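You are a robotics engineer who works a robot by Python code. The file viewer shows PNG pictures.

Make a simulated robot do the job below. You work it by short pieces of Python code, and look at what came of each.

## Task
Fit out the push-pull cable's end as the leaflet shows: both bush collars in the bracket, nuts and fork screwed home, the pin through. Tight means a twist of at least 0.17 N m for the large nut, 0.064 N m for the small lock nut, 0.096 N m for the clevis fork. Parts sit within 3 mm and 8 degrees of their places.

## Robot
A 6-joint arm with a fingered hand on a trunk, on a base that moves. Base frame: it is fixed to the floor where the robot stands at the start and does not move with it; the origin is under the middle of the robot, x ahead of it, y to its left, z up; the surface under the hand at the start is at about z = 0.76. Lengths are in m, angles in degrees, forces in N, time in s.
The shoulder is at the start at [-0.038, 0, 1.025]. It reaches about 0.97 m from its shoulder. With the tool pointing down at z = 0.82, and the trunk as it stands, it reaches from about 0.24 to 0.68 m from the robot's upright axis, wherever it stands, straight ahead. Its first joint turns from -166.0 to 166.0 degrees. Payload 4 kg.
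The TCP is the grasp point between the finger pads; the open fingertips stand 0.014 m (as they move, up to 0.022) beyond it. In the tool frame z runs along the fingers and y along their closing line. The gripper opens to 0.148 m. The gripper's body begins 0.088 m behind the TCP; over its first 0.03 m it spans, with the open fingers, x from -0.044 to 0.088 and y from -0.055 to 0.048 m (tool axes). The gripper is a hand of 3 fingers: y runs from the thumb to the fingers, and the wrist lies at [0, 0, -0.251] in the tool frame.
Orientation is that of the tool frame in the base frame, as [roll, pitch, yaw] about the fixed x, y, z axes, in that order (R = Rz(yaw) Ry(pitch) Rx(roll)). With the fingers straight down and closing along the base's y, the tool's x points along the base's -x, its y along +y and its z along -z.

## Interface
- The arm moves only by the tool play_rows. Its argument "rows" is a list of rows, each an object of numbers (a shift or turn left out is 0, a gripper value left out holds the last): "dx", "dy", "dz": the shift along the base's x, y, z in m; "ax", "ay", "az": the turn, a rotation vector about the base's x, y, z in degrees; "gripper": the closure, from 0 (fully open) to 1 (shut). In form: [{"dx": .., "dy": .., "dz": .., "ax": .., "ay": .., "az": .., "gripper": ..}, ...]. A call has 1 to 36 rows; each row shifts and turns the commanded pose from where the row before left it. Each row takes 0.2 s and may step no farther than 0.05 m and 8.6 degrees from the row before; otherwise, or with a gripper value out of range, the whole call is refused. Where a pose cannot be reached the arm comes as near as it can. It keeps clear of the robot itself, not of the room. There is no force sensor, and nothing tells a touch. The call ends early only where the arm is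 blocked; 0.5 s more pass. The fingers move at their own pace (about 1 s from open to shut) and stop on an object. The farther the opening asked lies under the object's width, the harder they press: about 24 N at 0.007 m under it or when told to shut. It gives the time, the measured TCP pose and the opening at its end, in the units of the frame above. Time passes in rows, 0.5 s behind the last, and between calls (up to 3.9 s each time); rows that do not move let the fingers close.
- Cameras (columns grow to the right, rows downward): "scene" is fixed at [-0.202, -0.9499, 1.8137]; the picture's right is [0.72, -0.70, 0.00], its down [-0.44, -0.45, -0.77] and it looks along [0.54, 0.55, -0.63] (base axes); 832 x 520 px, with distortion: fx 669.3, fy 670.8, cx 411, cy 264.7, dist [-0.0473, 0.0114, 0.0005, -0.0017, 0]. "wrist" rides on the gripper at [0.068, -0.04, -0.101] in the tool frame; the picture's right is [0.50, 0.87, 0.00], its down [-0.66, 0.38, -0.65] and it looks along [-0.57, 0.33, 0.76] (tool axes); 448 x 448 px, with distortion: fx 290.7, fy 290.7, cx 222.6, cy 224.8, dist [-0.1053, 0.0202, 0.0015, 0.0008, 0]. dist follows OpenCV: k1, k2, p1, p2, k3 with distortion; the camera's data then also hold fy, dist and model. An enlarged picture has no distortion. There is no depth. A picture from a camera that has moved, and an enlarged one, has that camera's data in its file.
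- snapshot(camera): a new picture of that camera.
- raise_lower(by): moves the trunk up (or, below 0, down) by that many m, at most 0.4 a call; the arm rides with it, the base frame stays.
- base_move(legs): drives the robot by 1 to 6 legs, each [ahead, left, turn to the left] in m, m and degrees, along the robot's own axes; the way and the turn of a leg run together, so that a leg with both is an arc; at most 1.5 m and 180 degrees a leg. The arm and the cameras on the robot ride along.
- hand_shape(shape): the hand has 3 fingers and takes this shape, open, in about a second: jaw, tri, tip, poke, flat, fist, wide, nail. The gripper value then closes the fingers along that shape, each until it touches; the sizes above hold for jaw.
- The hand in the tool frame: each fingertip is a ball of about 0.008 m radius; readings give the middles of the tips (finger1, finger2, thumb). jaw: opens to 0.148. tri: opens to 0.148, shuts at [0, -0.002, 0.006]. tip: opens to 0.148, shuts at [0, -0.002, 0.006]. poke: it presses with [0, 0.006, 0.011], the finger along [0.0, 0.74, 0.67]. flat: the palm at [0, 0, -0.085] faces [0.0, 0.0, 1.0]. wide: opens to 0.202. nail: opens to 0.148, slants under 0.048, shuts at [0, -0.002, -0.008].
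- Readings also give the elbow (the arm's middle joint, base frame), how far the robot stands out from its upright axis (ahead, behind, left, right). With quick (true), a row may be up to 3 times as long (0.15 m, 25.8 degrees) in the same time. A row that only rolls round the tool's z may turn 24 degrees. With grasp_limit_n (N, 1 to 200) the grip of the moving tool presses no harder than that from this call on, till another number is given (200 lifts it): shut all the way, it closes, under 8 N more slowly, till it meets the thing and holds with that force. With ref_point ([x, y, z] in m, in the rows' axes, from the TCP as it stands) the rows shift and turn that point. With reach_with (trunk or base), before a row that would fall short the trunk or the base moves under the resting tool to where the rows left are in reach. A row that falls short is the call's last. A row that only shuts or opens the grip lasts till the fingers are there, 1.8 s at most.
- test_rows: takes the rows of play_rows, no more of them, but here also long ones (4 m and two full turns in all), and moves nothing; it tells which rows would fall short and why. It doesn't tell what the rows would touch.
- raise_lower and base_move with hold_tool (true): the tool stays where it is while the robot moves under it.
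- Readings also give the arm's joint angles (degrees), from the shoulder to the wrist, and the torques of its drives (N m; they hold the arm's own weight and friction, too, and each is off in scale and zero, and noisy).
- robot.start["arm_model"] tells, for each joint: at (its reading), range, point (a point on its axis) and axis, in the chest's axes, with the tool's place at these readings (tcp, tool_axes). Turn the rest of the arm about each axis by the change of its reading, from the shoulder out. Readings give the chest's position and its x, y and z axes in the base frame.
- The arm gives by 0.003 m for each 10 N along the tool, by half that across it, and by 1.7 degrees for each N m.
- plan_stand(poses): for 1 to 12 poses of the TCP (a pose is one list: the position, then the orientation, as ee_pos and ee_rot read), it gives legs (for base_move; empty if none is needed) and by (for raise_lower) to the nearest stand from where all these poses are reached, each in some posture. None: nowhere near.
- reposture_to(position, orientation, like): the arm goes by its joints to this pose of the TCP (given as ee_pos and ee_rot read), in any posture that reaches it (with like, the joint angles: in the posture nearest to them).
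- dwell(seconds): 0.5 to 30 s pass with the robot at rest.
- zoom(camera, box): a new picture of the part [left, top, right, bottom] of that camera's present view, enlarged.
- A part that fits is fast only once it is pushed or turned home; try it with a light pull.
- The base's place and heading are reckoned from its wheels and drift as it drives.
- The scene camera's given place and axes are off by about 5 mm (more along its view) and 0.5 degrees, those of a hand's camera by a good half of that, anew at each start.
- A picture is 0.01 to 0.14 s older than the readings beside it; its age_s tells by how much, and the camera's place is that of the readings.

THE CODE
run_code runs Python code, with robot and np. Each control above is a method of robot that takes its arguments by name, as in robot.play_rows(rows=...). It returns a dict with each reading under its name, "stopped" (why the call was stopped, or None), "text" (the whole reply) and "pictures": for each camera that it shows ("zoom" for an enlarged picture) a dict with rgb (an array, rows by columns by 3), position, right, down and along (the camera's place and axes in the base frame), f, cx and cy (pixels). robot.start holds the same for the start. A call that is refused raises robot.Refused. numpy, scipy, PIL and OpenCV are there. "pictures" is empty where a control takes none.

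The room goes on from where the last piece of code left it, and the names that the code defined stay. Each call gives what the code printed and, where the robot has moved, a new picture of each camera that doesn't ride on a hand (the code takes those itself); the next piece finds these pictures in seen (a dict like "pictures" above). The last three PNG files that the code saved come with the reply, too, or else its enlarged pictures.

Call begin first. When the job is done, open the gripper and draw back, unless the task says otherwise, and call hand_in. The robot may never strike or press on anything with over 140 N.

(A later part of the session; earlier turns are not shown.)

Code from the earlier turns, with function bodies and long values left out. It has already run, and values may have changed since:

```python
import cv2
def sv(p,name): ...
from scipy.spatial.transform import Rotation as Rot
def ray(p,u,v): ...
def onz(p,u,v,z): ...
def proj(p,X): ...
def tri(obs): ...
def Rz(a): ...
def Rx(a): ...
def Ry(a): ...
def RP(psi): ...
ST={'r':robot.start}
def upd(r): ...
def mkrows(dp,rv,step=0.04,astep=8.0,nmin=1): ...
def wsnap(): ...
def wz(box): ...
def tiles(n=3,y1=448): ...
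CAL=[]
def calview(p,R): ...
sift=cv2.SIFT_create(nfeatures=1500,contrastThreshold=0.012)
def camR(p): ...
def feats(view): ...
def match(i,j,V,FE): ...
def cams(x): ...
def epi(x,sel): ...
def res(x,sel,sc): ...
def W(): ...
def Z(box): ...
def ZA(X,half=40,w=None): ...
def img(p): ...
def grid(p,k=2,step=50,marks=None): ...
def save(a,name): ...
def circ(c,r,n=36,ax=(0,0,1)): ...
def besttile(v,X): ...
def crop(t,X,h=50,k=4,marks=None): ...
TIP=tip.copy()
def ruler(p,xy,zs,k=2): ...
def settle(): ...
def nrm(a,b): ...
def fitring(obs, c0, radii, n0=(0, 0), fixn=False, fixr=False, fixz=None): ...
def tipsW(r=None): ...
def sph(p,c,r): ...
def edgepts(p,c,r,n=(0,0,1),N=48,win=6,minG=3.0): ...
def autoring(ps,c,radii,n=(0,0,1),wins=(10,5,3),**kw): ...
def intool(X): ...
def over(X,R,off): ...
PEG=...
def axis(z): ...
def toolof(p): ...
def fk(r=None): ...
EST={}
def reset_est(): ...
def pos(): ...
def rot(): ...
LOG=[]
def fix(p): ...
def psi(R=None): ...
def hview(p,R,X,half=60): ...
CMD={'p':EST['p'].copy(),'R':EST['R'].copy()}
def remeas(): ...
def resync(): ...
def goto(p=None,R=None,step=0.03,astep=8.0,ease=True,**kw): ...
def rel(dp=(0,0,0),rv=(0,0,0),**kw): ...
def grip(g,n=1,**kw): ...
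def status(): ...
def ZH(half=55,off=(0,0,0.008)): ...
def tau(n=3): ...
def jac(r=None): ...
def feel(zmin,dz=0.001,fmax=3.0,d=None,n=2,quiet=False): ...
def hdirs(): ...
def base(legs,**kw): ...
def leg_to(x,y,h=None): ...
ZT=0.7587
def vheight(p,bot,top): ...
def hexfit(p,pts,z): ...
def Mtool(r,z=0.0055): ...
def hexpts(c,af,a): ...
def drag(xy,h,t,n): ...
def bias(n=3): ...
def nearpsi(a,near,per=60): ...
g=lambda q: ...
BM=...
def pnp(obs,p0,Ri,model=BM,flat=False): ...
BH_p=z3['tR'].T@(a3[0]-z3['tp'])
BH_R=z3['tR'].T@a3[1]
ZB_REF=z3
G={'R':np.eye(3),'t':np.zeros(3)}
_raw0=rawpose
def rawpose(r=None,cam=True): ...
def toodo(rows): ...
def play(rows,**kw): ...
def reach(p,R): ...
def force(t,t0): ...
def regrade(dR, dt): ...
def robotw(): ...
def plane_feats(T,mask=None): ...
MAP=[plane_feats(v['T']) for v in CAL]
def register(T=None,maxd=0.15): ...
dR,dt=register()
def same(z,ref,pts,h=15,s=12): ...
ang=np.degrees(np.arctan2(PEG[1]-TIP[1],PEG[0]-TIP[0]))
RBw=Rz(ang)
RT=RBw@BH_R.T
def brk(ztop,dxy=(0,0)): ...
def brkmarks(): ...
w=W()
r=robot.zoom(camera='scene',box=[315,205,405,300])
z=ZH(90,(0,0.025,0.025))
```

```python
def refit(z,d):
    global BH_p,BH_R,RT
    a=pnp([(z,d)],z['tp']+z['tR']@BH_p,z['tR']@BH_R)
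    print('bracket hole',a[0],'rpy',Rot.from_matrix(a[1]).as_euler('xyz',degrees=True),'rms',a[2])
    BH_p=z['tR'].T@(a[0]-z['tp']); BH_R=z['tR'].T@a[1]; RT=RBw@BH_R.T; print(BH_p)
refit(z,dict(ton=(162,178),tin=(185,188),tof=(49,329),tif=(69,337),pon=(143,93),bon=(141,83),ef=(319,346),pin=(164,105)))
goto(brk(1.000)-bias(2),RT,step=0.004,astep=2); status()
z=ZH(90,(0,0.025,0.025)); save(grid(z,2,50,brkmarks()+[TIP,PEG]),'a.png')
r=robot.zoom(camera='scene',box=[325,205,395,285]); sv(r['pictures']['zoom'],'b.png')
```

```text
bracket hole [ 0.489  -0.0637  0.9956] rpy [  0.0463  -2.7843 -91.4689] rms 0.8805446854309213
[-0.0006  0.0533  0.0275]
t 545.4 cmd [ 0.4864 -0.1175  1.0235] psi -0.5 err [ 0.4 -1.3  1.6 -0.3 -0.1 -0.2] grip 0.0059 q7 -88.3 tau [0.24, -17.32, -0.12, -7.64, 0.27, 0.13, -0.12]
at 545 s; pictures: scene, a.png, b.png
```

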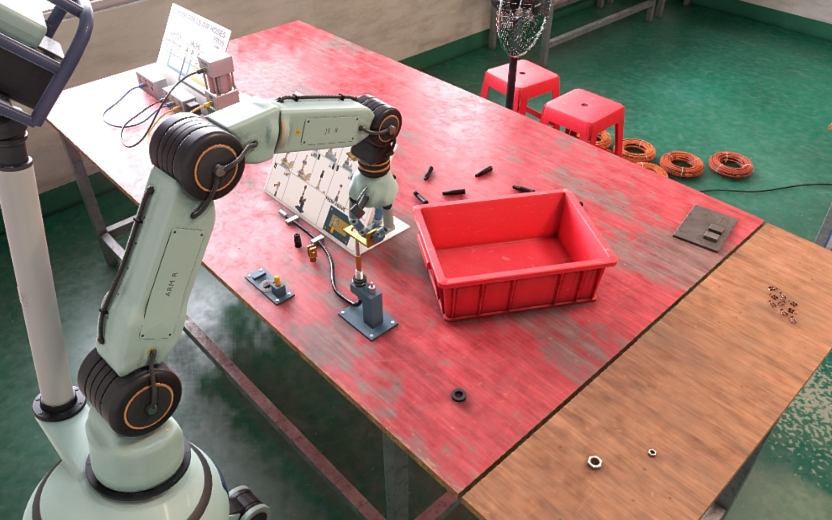

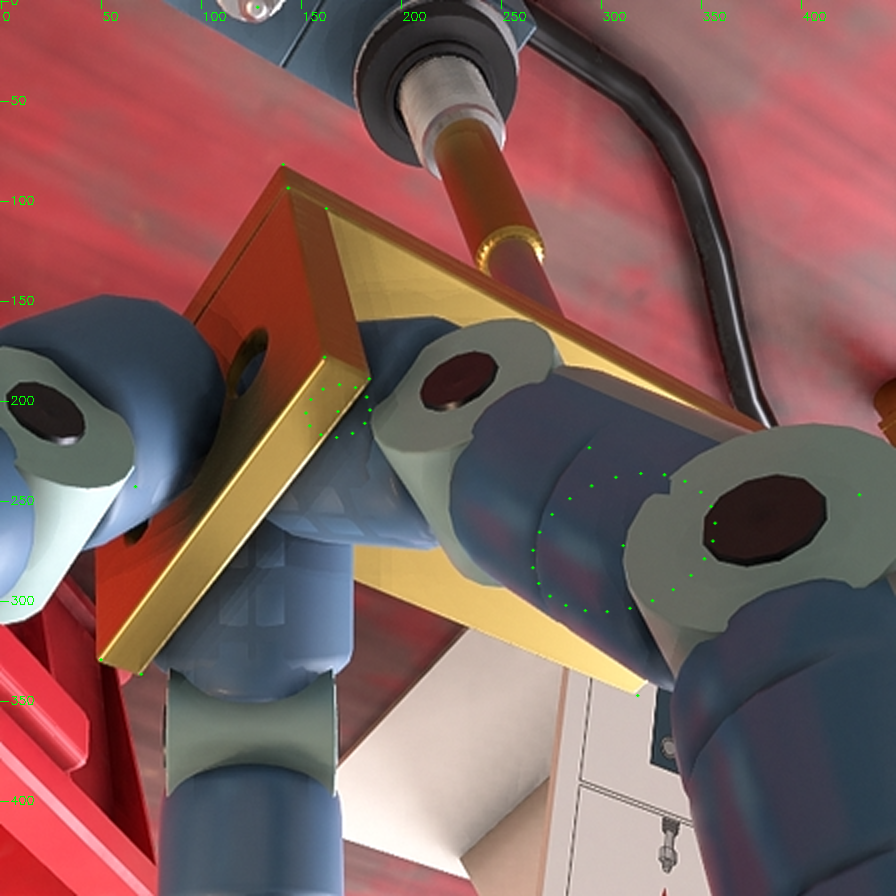

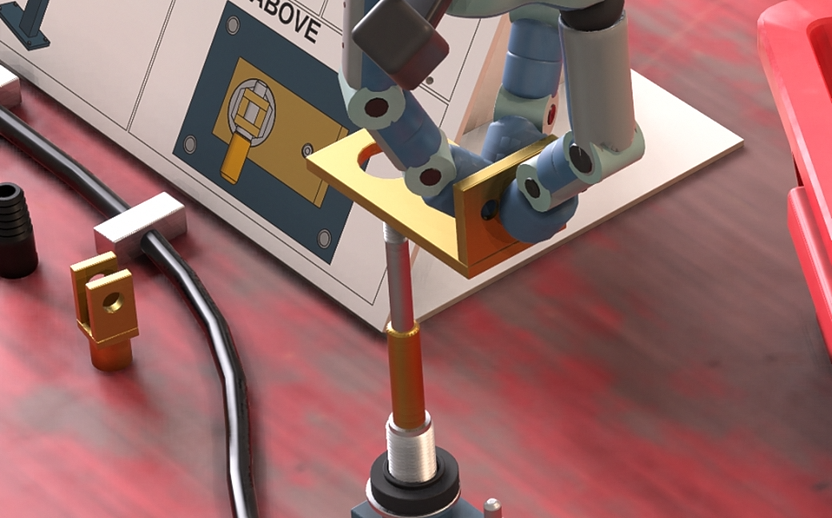

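```python
t0=tau(3)
goto(brk(0.975)-bias(2),RT,step=0.004); status(); print(force(tau(2),t0))
goto(brk(0.94)-bias(2),RT,step=0.006); status()
goto(brk(0.903)-bias(2),RT,step=0.006); status()
z=ZH(90,(0,0.025,0.025)); save(grid(z,2,50,brkmarks()+[PEG,circ(axis(0.8728),0.0148,24),circ(PEG-[0,0,0.0131],0.0069,16)]),'a.png')
r=robot.zoom(camera='scene',box=[330,235,400,315]); sv(r['pictures']['zoom'],'b.png')
```

```text
t 547.7 cmd [ 0.4861 -0.1177  0.9985] psi -0.5 err [ 0.4 -1.   0.9 -0.3  0.  -0.1] grip 0.0059 q7 -88.7 tau [0.41, -17.72, 0.16, -7.16, 0.22, 0.1, -0.02]
[ 0.2148  0.1067 -0.226 ]
t 549.6 cmd [ 0.4858 -0.1176  0.9635] psi -0.5 err [-0.6 -1.4  1.4 -0.3  0.1 -0.2] grip 0.0059 q7 -89.1 tau [-0.11, -17.5, 0.35, -7.04, 0.19, -0.05, -0.03]
t 551.4 cmd [ 0.4863 -0.1176  0.9265] psi -0.5 err [-1.4 -0.3  1.  -0.3 -0.  -0.2] grip 0.0059 q7 -89.4 tau [-0.25, -18.24, 0.06, -6.65, 0.13, -0.01, -0.05]
at 551 s; pictures: scene, a.png, b.png
```

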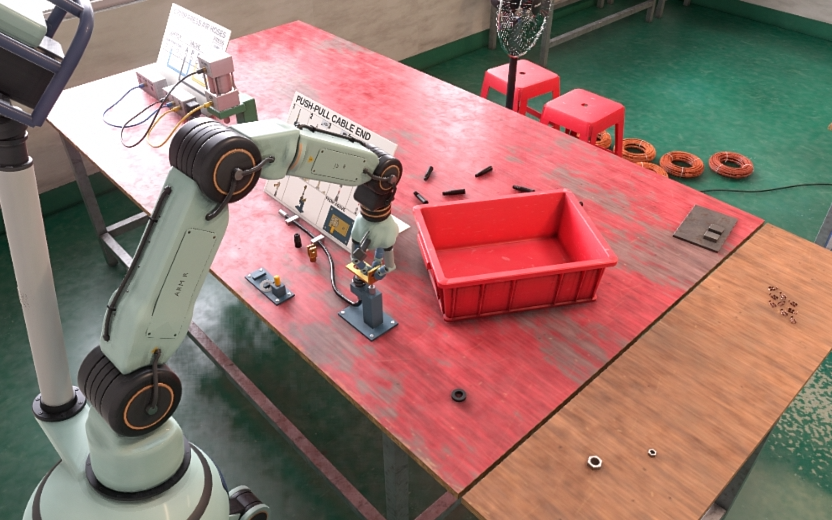

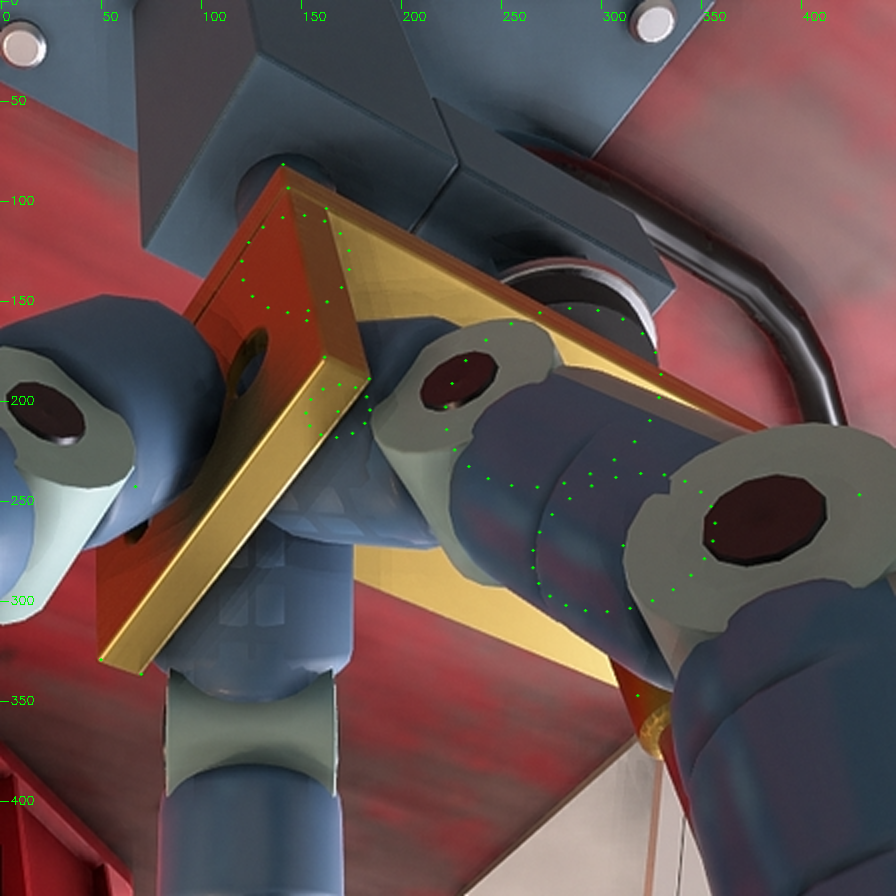

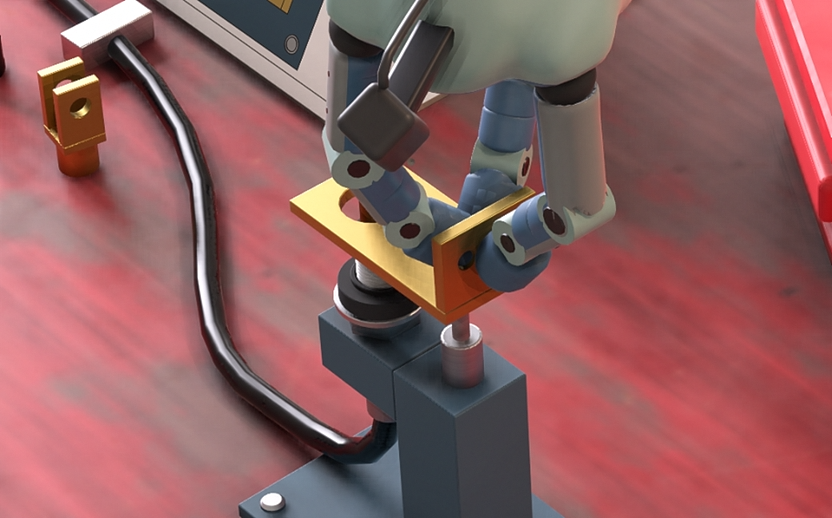

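```python
rel((0.0006,-0.0004,-0.011),step=0.003); status()
zf=brk(0.8772)[2]; print('final cmd z about',zf)
feel(zf-0.004,fmax=2.5)
z=ZH(90,(0,0.025,0.025)); save(grid(z,2,50,brkmarks()+[PEG,circ(axis(0.8728),0.0148,24)]),'a.png')
r=robot.zoom(camera='scene',box=[330,235,400,315]); sv(r['pictures']['zoom'],'b.png')
```

```text
t 552.6 cmd [ 0.4869 -0.118   0.9155] psi -0.5 err [-1.2 -0.5  1.8 -0.3  0.  -0.2] grip 0.0059 q7 -89.6 tau [0.52, -17.91, -0.01, -6.94, 0.15, 0.0, -0.05]
final cmd z about 0.9006951162393059
  z 0.9145 err [-0.2 -0.3  0.7] F [ 0.1 -0.2 -0.3] grip 0.0059
  z 0.9135 err [-0.7 -1.7  1.3] F [ 0.1 -0.2 -0.3] grip 0.0059
  z 0.9125 err [-0.5 -1.7  2. ] F [ 0.4 -0.2 -0.1] grip 0.0059
  z 0.9115 err [-0.6 -0.9  2. ] F [-0.1 -0.3 -0.2] grip 0.0059
  z 0.9105 err [-0.7 -0.2  1.7] F [ 0.3 -0.2 -0.6] grip 0.0059
  z 0.9095 err [-0.5 -0.8  1.1] F [ 0.2 -0.2 -0.4] grip 0.0059
  z 0.9085 err [-0.3 -0.8  1.5] F [-0.2 -0.2  0. ] grip 0.0059
  z 0.9075 err [-0.2 -0.9  1.7] F [-0.2 -0.1  0. ] grip 0.0059
  z 0.9065 err [-0.9 -1.   1.2] F [ 0.3 -0.3 -0.5] grip 0.0059
  z 0.9055 err [ 0.1 -0.8  1.7] F [ 0.2 -0.3 -0. ] grip 0.0059
  z 0.9045 err [-1.4 -1.3  0.9] F [ 0.  -0.3 -0.4] grip 0.0059
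  z 0.9035 err [-1.4 -1.   1.1] F [ 0.1 -0.2 -0.2] grip 0.0059
  z 0.9025 err [-0.5 -0.9  0.7] F [ 0.1 -0.2 -0.2] grip 0.0059
  z 0.9015 err [-1.7 -0.1  0.7] F [-0.1 -0.2 -0. ] grip 0.0059
  z 0.9005 err [-2.4 -0.7  0.5] F [ 0.8 -0.   0.2] grip 0.0059
  z 0.8995 err [-1.6 -1.7  0.3] F [ 0.6 -0.7  0.6] grip 0.006
  z 0.8985 err [-2.1 -1.  -0.2] F [ 0.4 -1.1  1.6] grip 0.006
  z 0.8975 err [-2.1 -1.   0.8] F [ 0.5 -1.2  1.5] grip 0.006
  z 0.8967 err [-2.1 -1.   1.5] F [ 0.5 -0.5  3.5] grip 0.006
at 570 s; pictures: scene, a.png, b.png
```

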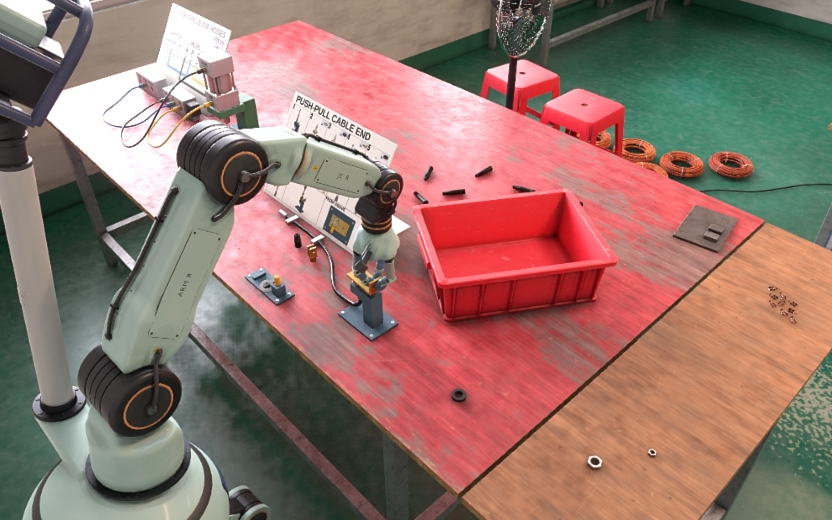

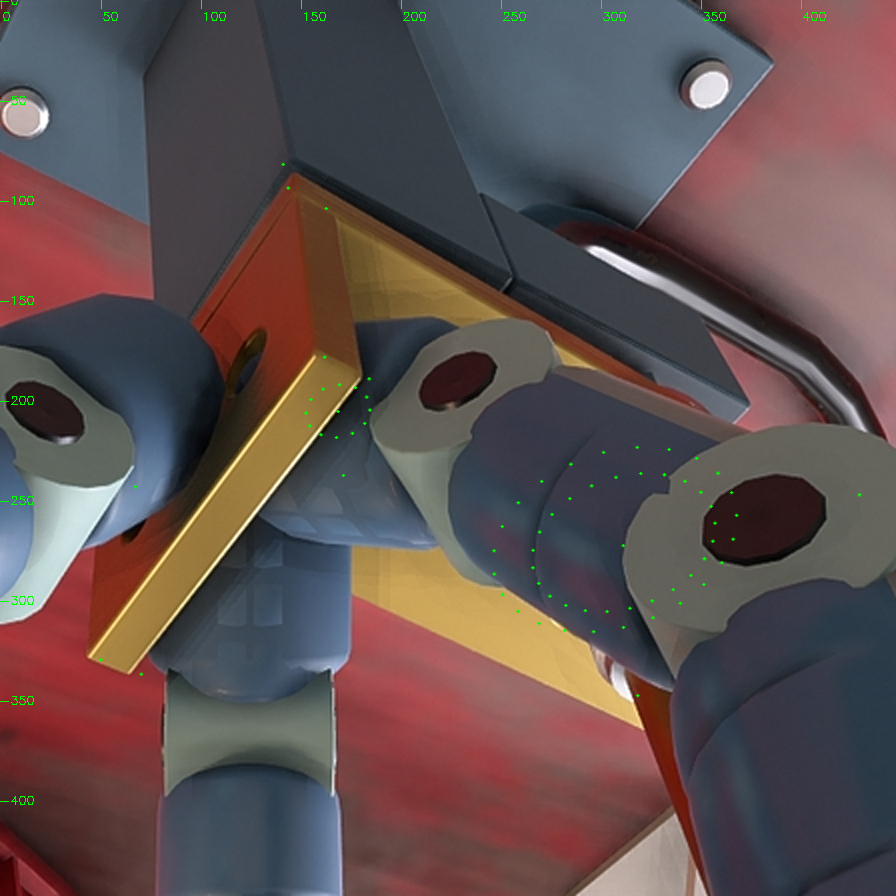

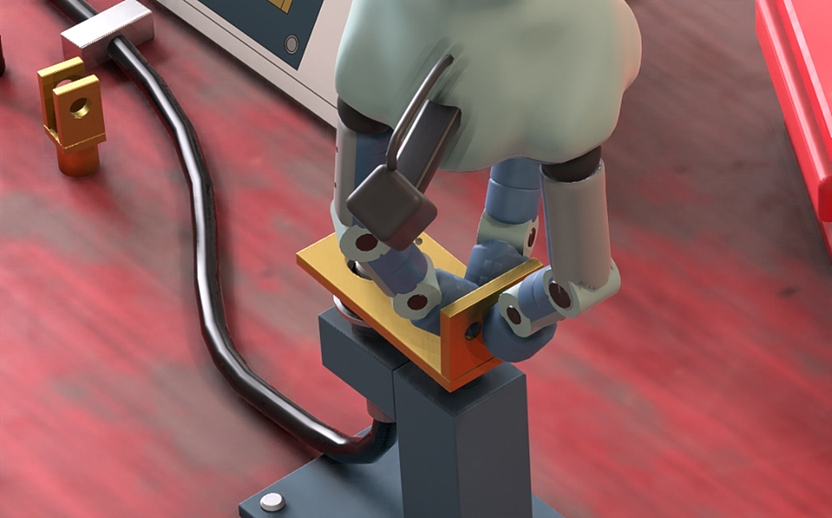

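```python
rel((0,0,0.001)); grip(0.80,4); rel((0,0,0.04),step=0.005); grip(0.5,2); rel((0,0,0.08),step=0.012)
goto((0.487,-0.075,1.02),RP(-120),step=0.02); grip(0.0,2); status()
w=W(); z=ZA(axis(0.877)+[0,-0.02,0],55,w)
goto((0.487,-0.075,1.02),RP(-30),step=0.02); w=W(); z2=ZA(axis(0.877)+[0,-0.02,0],55,w)
save(np.hstack([grid(q,2,50) for q in (z,z2)]),'a.png')
r=robot.zoom(camera='scene',box=[335,255,400,315]); sv(r['pictures']['zoom'],'b.png')
```

```text
t 582.2 cmd [ 0.487 -0.075  1.02 ] psi -120.0 err [ 0.6  0.1  0.6  0.1 -0.1  0. ] grip 0.1472 q7 39.7 tau [-0.15, -16.53, 0.29, -6.82, 0.08, 0.08, -0.04]
at 585 s; pictures: scene, a.png, b.png
```

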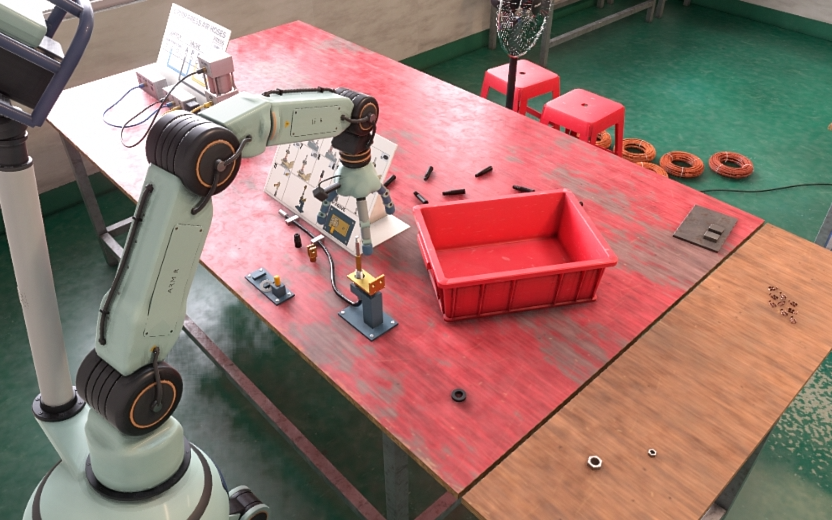

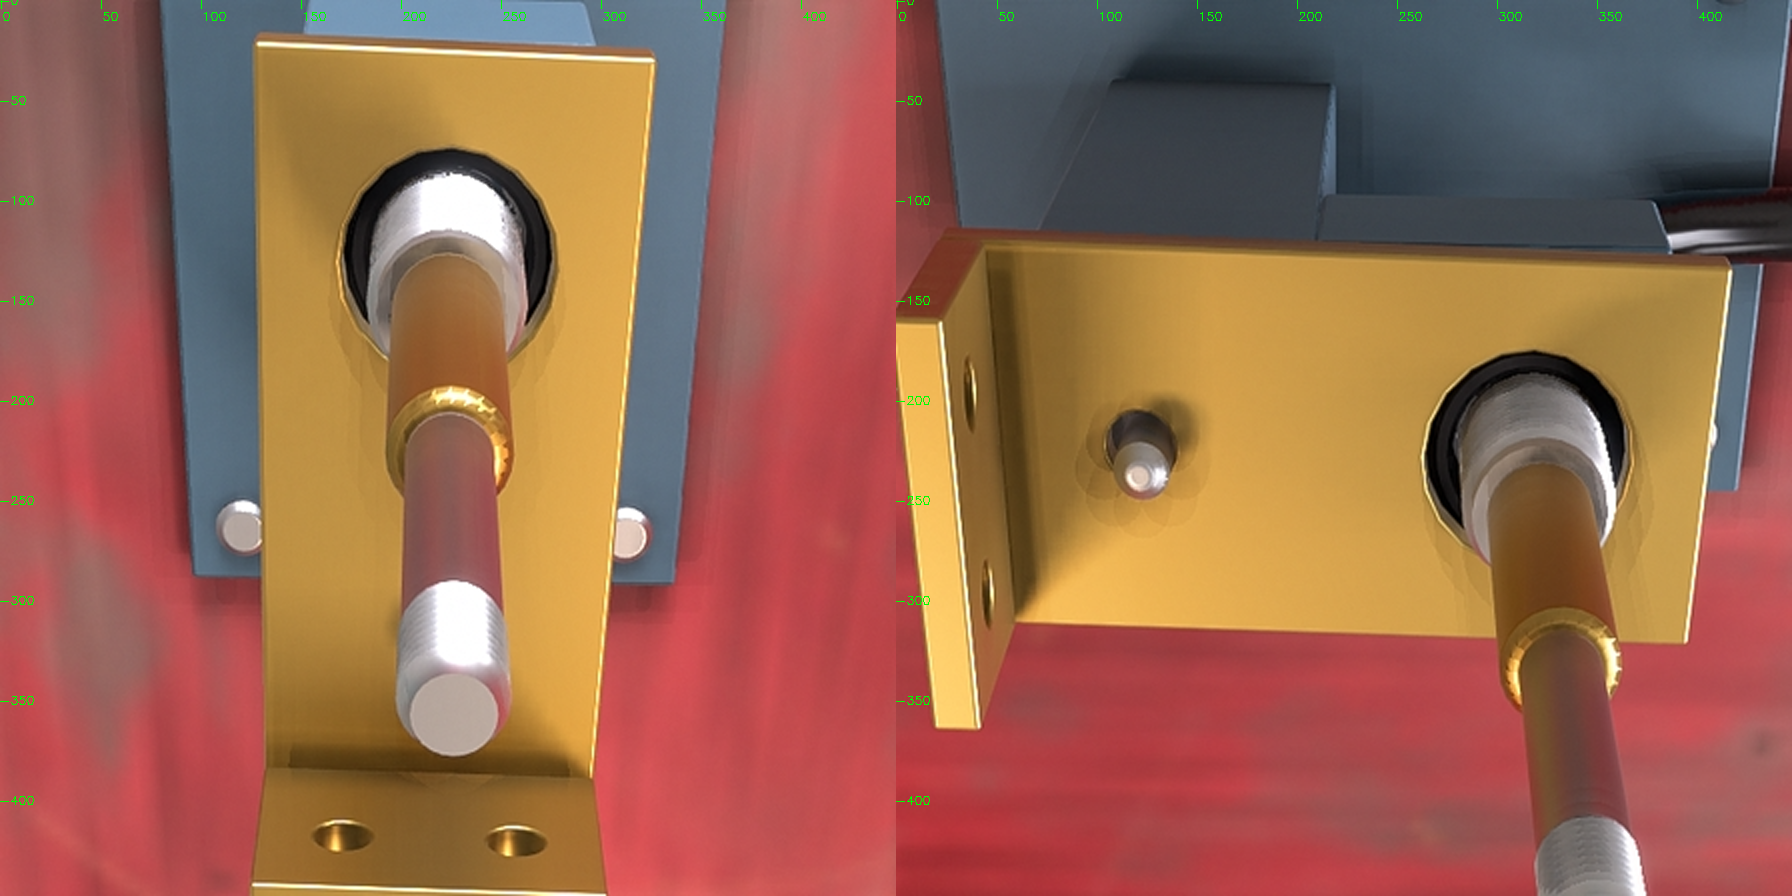

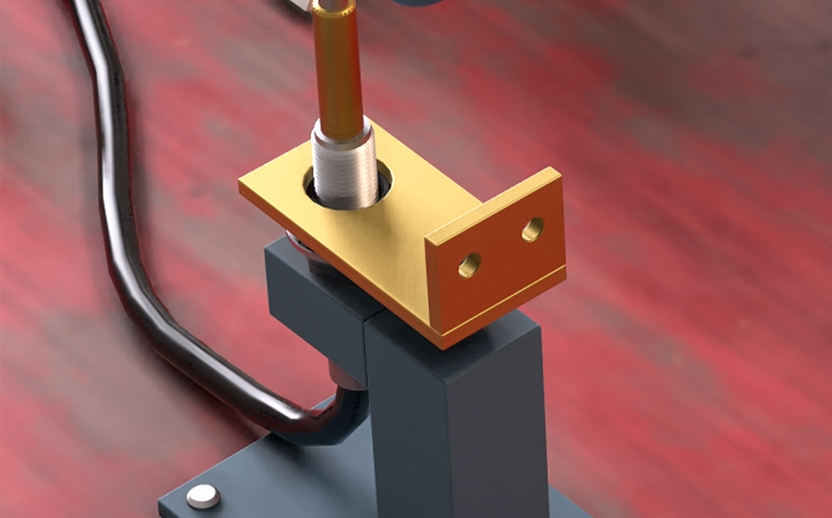

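```python
a=pnp([(z,dict(en=(129,21),ef=(327,30),pin=(133,385),pif=(296,389))),(z2,dict(en=(417,134),ef=(395,321),pin=(45,125),pif=(60,311),tin=(23,161),tif=(42,364),tof=(20,363)))],axis(0.877),RBw)
print(a[0],Rot.from_matrix(a[1]).as_euler('xyz',degrees=True),a[2])
for q,d in ((z,dict(en=(129,21),ef=(327,30),pin=(133,385),pif=(296,389))),(z2,dict(en=(417,134),ef=(395,321),pin=(45,125),pif=(60,311),tin=(23,161),tif=(42,364),tof=(20,363)))):
    a=pnp([(q,d)],axis(0.877),RBw); print(a[0],Rot.from_matrix(a[1]).as_euler('xyz',degrees=True),a[2])
print('tip',onz(z,226.5,357,0.9826),'peg',onz(z2,121,238,0.8842))
# low side view from the robot's side
grip(0.0); goto((0.36,-0.115,1.02),RP(-30)); print(reach((0.40,-0.11,0.86),Ry(-22)@RP(-30)))
goto((0.345,-0.115,0.86),RP(-30),step=0.02); status()
w=W(); z=ZA(axis(0.875)+[0,-0.018,0],55,w); save(np.ascontiguousarray(grid(z,2,0)[::-1,::-1]),'a.png')
```

```text
[ 0.4869 -0.0642  0.8767] [  0.5765  -0.3895 -91.8459] 1.354309686404328
[ 0.4869 -0.0636  0.8771] [ -0.9189  -1.1799 -92.1174] 0.30032667353413567
[ 0.4869 -0.0644  0.8767] [  0.8936  -0.1774 -91.6402] 0.7230062201744288
tip [ 0.4865 -0.0629  0.9826] peg [ 0.4862 -0.1053  0.8842]
every row is in reach
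t 589.9 cmd [ 0.345 -0.115  0.86 ] psi -30.0 err [-1.4 -0.2  0.8 -0.1 -0.  -0.2] grip 0.1474 q7 -52.1 tau [0.32, -12.63, -0.15, -4.8, 0.05, -0.02, -0.06]
at 590 s; pictures: scene, a.png
```

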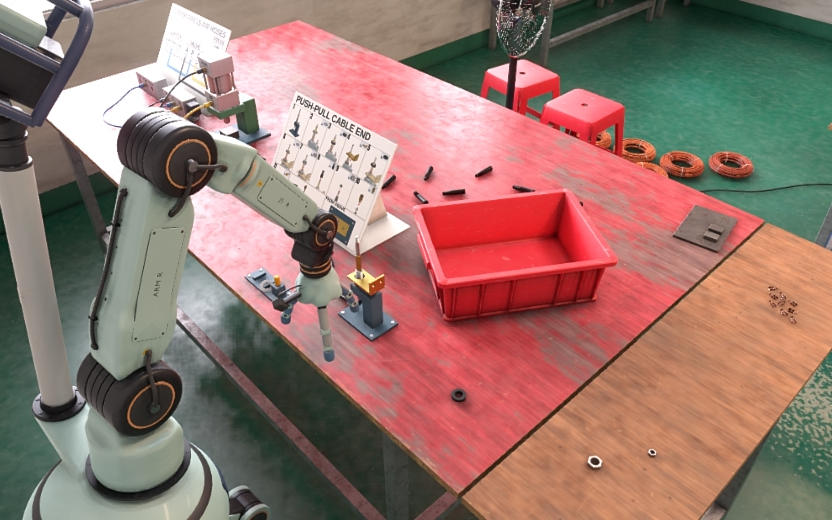

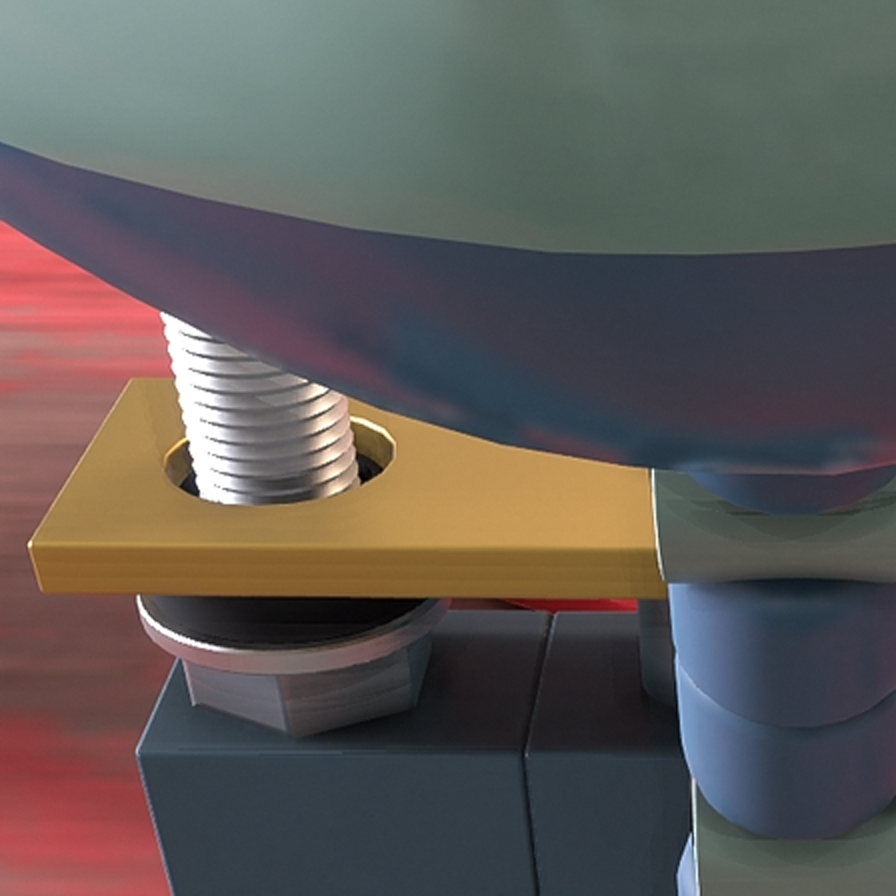

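```python
goto((0.345,-0.20,0.95),RP(-30)); goto((0.45,-0.38,0.88),RP(-60))
upd(robot.hand_shape(shape='nail')); grip(0.72,3)
w=W(); Xd=np.array([0.470,-0.385,0.768]); z=ZA(Xd,50,w); save(grid(z,2,50),'a.png')
```

```text
at 598 s; pictures: scene, a.png
```

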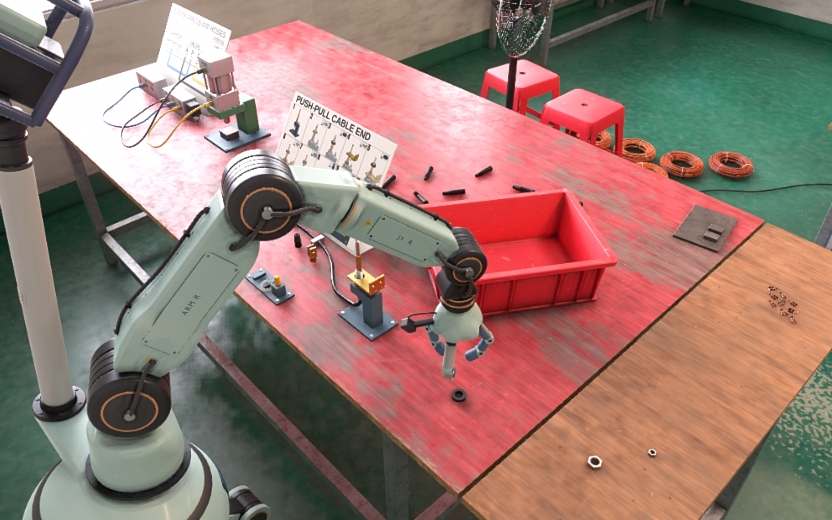

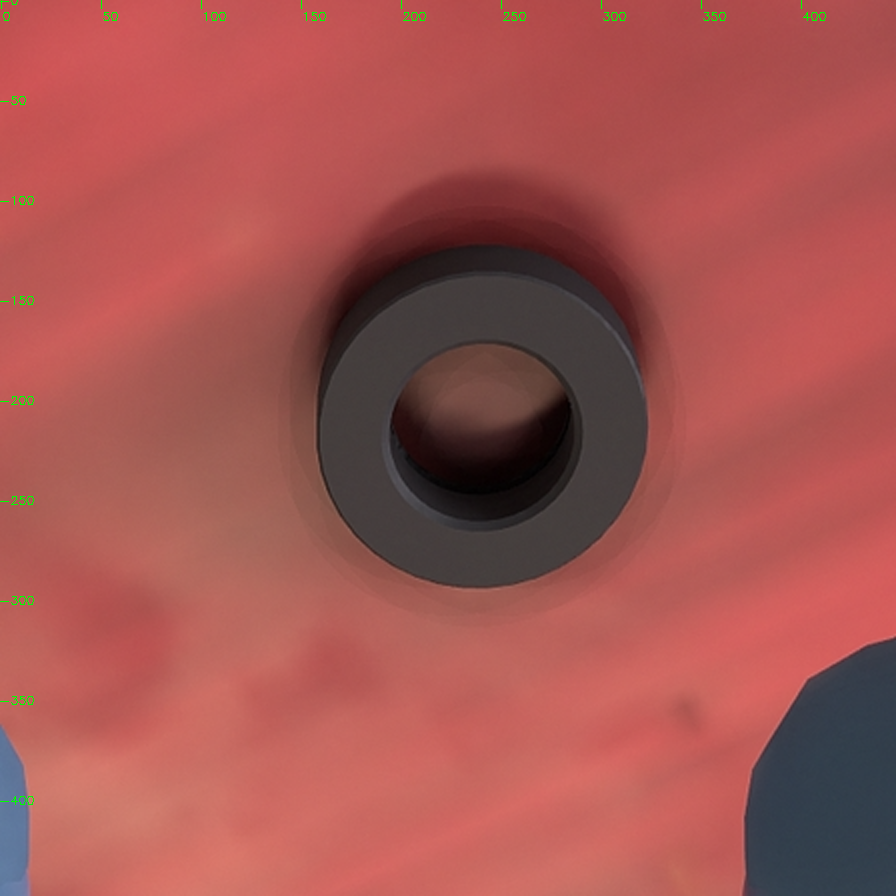

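```python
f=fitring([(z,0,[(160,218),(323,212),(242,137),(239,293)])],Xd,[0.0148],fixn=True,fixz=0.7677); print(f); Xd=f[0]
goto(np.r_[Xd[:2],0.80]-bias(1),step=0.015); status(); goto(np.r_[Xd[:2],0.78]-bias(2),step=0.005); status()
z=ZA(Xd,55); save(grid(z,2,50,[circ(Xd,0.0148,24)]),'a.png')
```

```text
(array([ 0.4701, -0.3812,  0.7677]), array([0., 0., 1.]), array([0.0147]), 0.009842994270893596)
t 599.7 cmd [ 0.4689 -0.3805  0.8   ] psi -60.0 err [-0.2 -0.9 -0.4 -0.   0.3  0.3] grip 0.0392 q7 -58.2 tau [1.46, -20.12, 0.16, -5.84, 0.11, 0.06, -0.07]
t 601.0 cmd [ 0.4696 -0.3804  0.78  ] psi -60.0 err [-0.6 -0.7  2.6 -0.   0.3  0.3] grip 0.0392 q7 -58.3 tau [1.57, -20.14, -0.02, -5.62, 0.1, 0.01, -0.08]
at 601 s; pictures: scene, a.png
```

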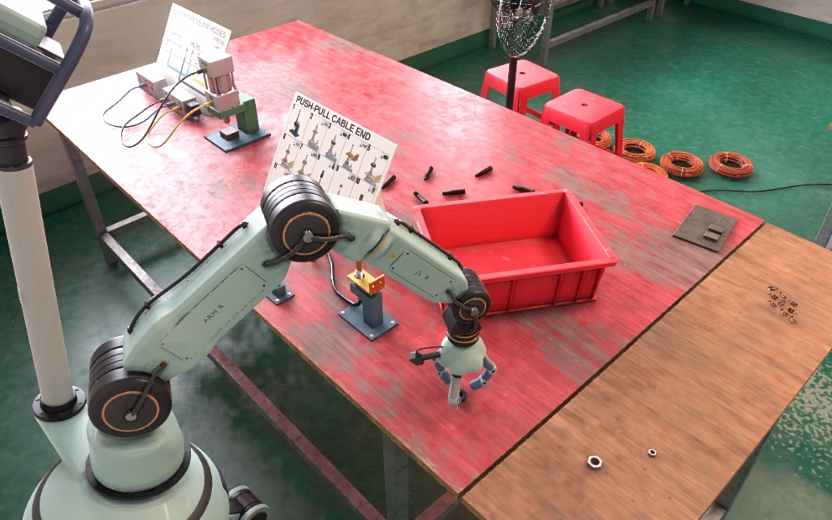

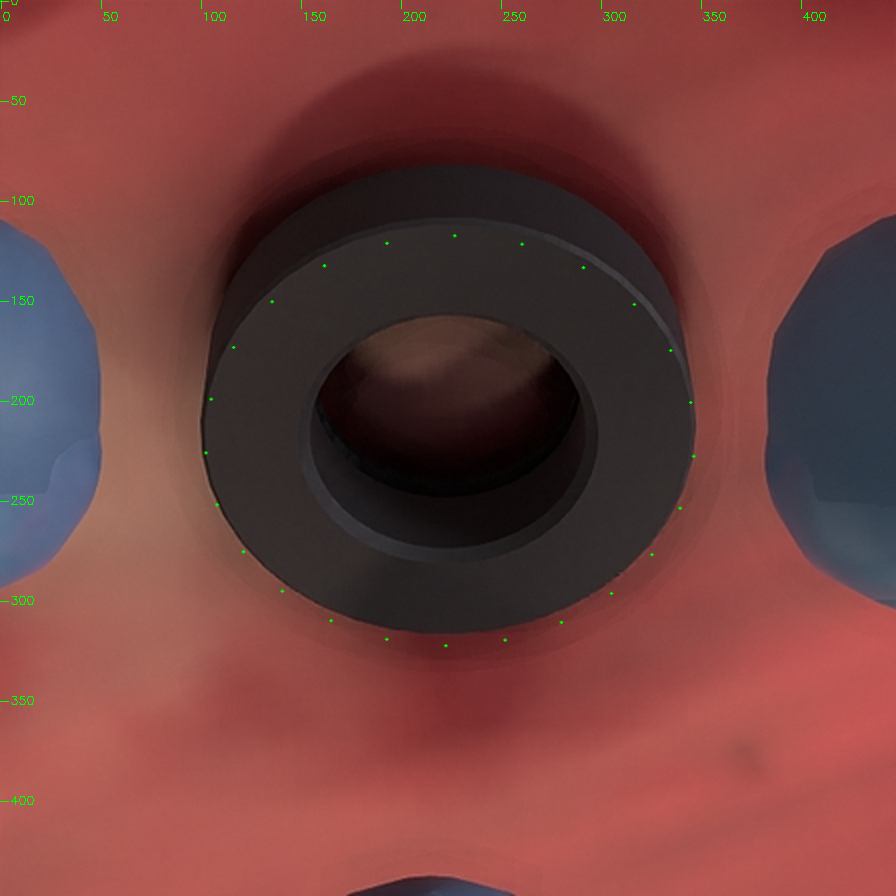

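```python
goto(np.r_[CMD['p'][:2],0.764],step=0.004); feel(0.755,fmax=2.0); zt_=CMD['p'][2]
rel((0,0,0.003)); r=grip(1.0,4,grasp_limit_n=5); status(); print(r['fingertips']); zg=pos()[2]
z0=ZH(55,(0,0,-0.005))
rel((0,0,0.016),step=0.004); rel((0,0,0.03),step=0.008); status(); print(ST['r']['fingertips'])
z=ZH(55,(0,0,-0.005)); save(np.hstack([grid(z0,2,50),grid(z,2,50)]),'a.png')
```

```text
z 0.7630 err [-0.9 -0.7  1.3] F [-0.  -0.1  0.5] grip 0.0392
  z 0.7620 err [-0.7 -0.5  0.4] F [-0.2 -0.3  0.2] grip 0.0392
  z 0.7610 err [-2.1  0.1  0.4] F [-0.  -0.3 -0.2] grip 0.0392
  z 0.7600 err [-1.9  0.1  1.7] F [-0.1 -0.1  0.9] grip 0.0392
  z 0.7590 err [-1.8 -1.5  0.8] F [ 0.3 -0.7  1. ] grip 0.0395
  z 0.7580 err [-1.9 -0.8  1.9] F [-0.1 -0.5  2. ] grip 0.0406
  z 0.7570 err [-1.6 -1.1  2.1] F [ 0.7 -0.6  3.8] grip 0.0415
t 611.6 cmd [ 0.4696 -0.3804  0.76  ] psi -60.0 err [-0.4  0.   0.9 -0.   0.3  0.3] grip 0.0275 q7 -58.4 tau [1.73, -20.16, 0.21, -5.45, 0.04, 0.1, 0.0]
[[0.0165, 0.0097, -0.0083], [-0.0173, 0.0104, -0.009], [0.0001, -0.023, -0.009]]
t 614.6 cmd [ 0.4696 -0.3804  0.806 ] psi -60.0 err [-1.3  0.7  1.9 -0.   0.4  0.3] grip 0.0273 q7 -58.1 tau [1.5, -19.65, -0.12, -6.25, 0.08, 0.13, -0.02]
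[[0.0168, 0.0092, -0.0087], [-0.0179, 0.0094, -0.0088], [0.0001, -0.023, -0.009]]
at 615 s; pictures: scene, a.png
```

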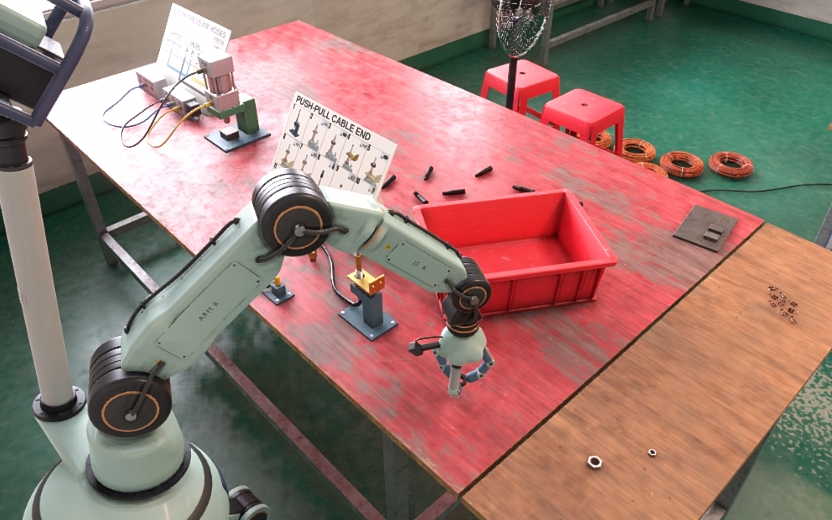

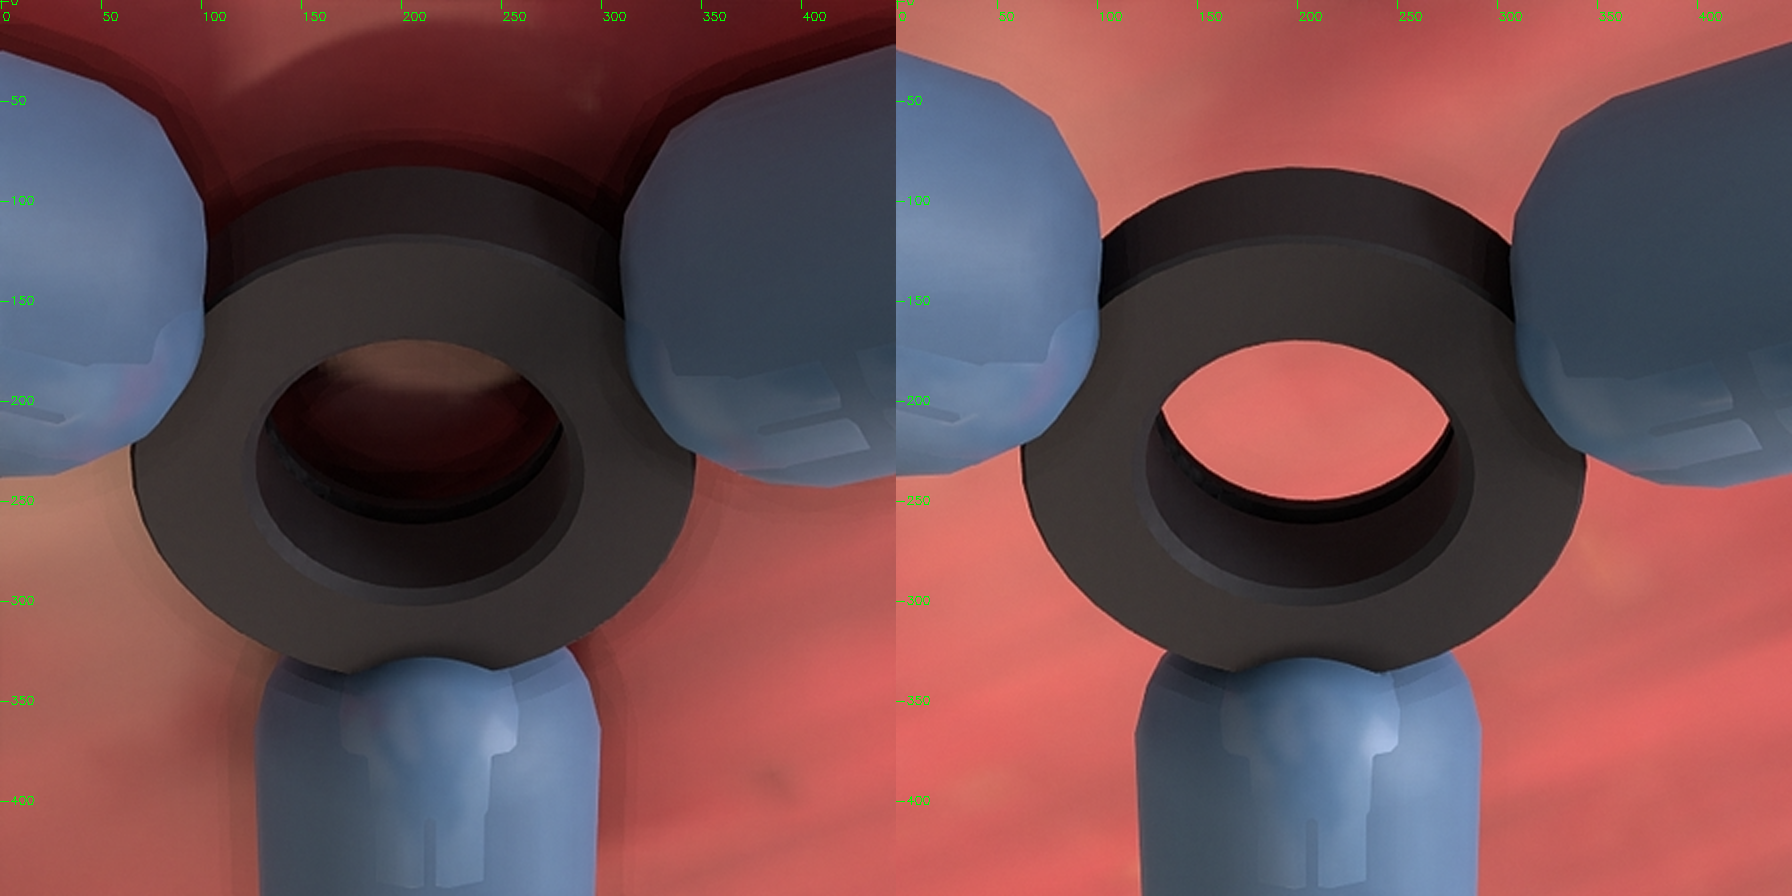

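```python
f=fitring([(z,0,[(64,232),(344,238),(204,122)]),(z,1,[(118,233),(289,236),(204,170),(204,303)])],pos()+[0,0,0.007],[0.0147,0.009],fixn=True,fixz=pos()[2]+0.7677-zg); print(f,intool(f[0]))
held=intool(f[0]); TIP[:2]=(0.4868,-0.0634)
goto((0.45,-0.36,1.02),step=0.025); R=RP(-60)
goto(over(axis(1.02),R,held),R,step=0.02); status()
goto(over(axis(1.000),R,held)-bias(1),R,step=0.005); status()
goto(over(axis(0.96),R,held)-bias(2),R,step=0.006); status()
goto(over(axis(0.914),R,held)-bias(2),R,step=0.006); status()
z=ZH(60,(0,0,0.0))
save(grid(z,2,50,[circ(pos()+rot()@held,0.009,24),circ(axis(0.895),0.0068,24),circ(axis(0.8767),0.0112,36),circ(axis(0.9335),0.0057,24)]),'a.png')
```

```text
(array([ 0.4679, -0.3818,  0.8147]), array([0., 0., 1.]), array([0.0149, 0.0091]), 0.028485793388726522) [-0.0016 -0.0015 -0.0068]
t 621.6 cmd [ 0.4873 -0.0613  1.0132] psi -60.0 err [-2.4 -0.3  0.7  0.1 -0.   0.2] grip 0.0273 q7 -18.9 tau [0.09, -15.98, -0.02, -7.32, 0.11, 0.1, -0.07]
t 623.0 cmd [ 0.4897 -0.061   0.9932] psi -60.0 err [-1.  -0.5  1.7  0.1 -0.   0.1] grip 0.0273 q7 -19.0 tau [0.04, -16.79, 0.38, -7.13, 0.11, 0.02, -0.1]
t 624.6 cmd [ 0.489  -0.0609  0.9532] psi -60.0 err [-2.6  0.4  1.3  0.1 -0.   0.2] grip 0.027 q7 -18.8 tau [-0.47, -17.63, 0.03, -6.38, 0.03, 0.06, -0.04]
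t 626.7 cmd [ 0.4891 -0.0613  0.9072] psi -60.0 err [-2.1  1.1  1.2  0.1 -0.   0.1] grip 0.027 q7 -18.6 tau [-0.26, -17.42, 0.0, -6.21, 0.07, 0.03, -0.08]
at 627 s; pictures: scene, a.png
```

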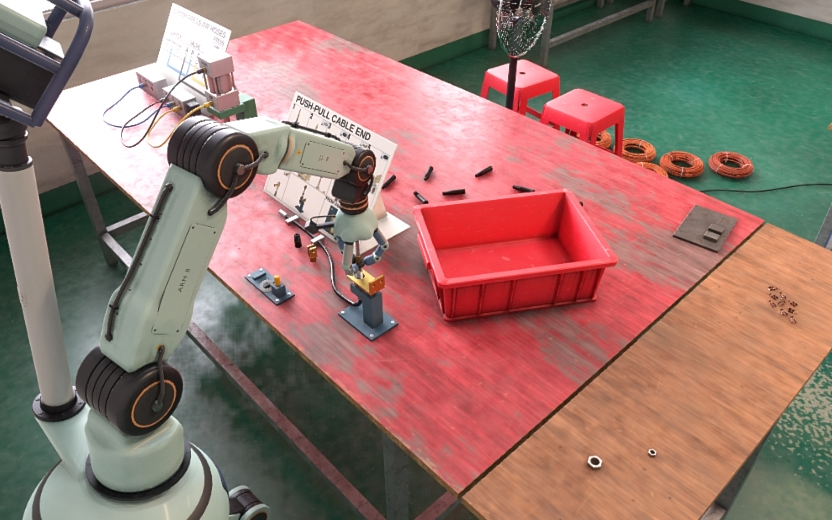

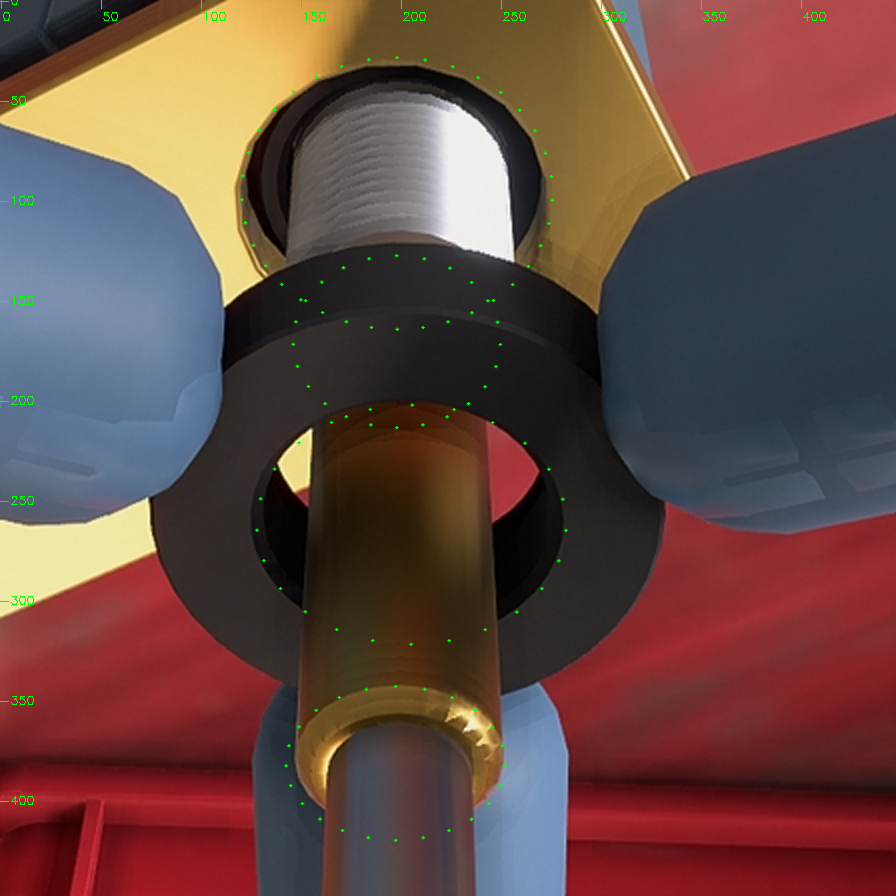

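```python
rt,al=hdirs(); rel(-0.0005*rt+0.0010*al+[0,0,-0.007],step=0.002); status()
feel(0.8925,fmax=2.0)
z0=ZH(60,(0,0,0.0))
rel((0,0,0.001),step=0.002); grip(0.72,4); status()
rel((0,0,0.015),step=0.005)
z=ZA(axis(0.885),55)
save(np.hstack([grid(z0,2,50),grid(z,2,50,[circ(axis(0.8835),0.0148,36)])]),'a.png')
```

```text
t 627.9 cmd [ 0.4897 -0.0622  0.9002] psi -60.0 err [-0.6  0.5  1.7  0.2 -0.   0.2] grip 0.0272 q7 -18.9 tau [-0.22, -17.61, 0.06, -6.62, 0.07, 0.01, -0.06]
  z 0.8992 err [-1.3 -0.3  1.3] F [ 0.1 -0.1  0.1] grip 0.0272
  z 0.8982 err [-3.3  0.3  1.1] F [ 0.  -0.   0.2] grip 0.0272
  z 0.8972 err [-2.3  0.5  1.1] F [-0.1 -0.   0.6] grip 0.0272
  z 0.8962 err [-2.5  1.   1. ] F [-0.1 -0.1  0.3] grip 0.0272
  z 0.8952 err [-2.2  0.6  0.7] F [-0.1  0.   0.4] grip 0.0272
  z 0.8942 err [-2.1  0.7  1.4] F [ 0.3 -0.   0.8] grip 0.0272
  z 0.8932 err [-2.   0.   1.8] F [-0.4  0.3  1.7] grip 0.0268
  z 0.8925 err [-1.8  0.   2.5] F [-0.  -0.1  3. ] grip 0.027
t 637.5 cmd [ 0.4897 -0.0622  0.8935] psi -60.0 err [-1.4 -0.   1.4  0.1 -0.1  0.2] grip 0.0408 q7 -18.9 tau [-0.01, -17.03, -0.03, -5.79, 0.03, 0.01, -0.04]
at 639 s; pictures: scene, a.png
```

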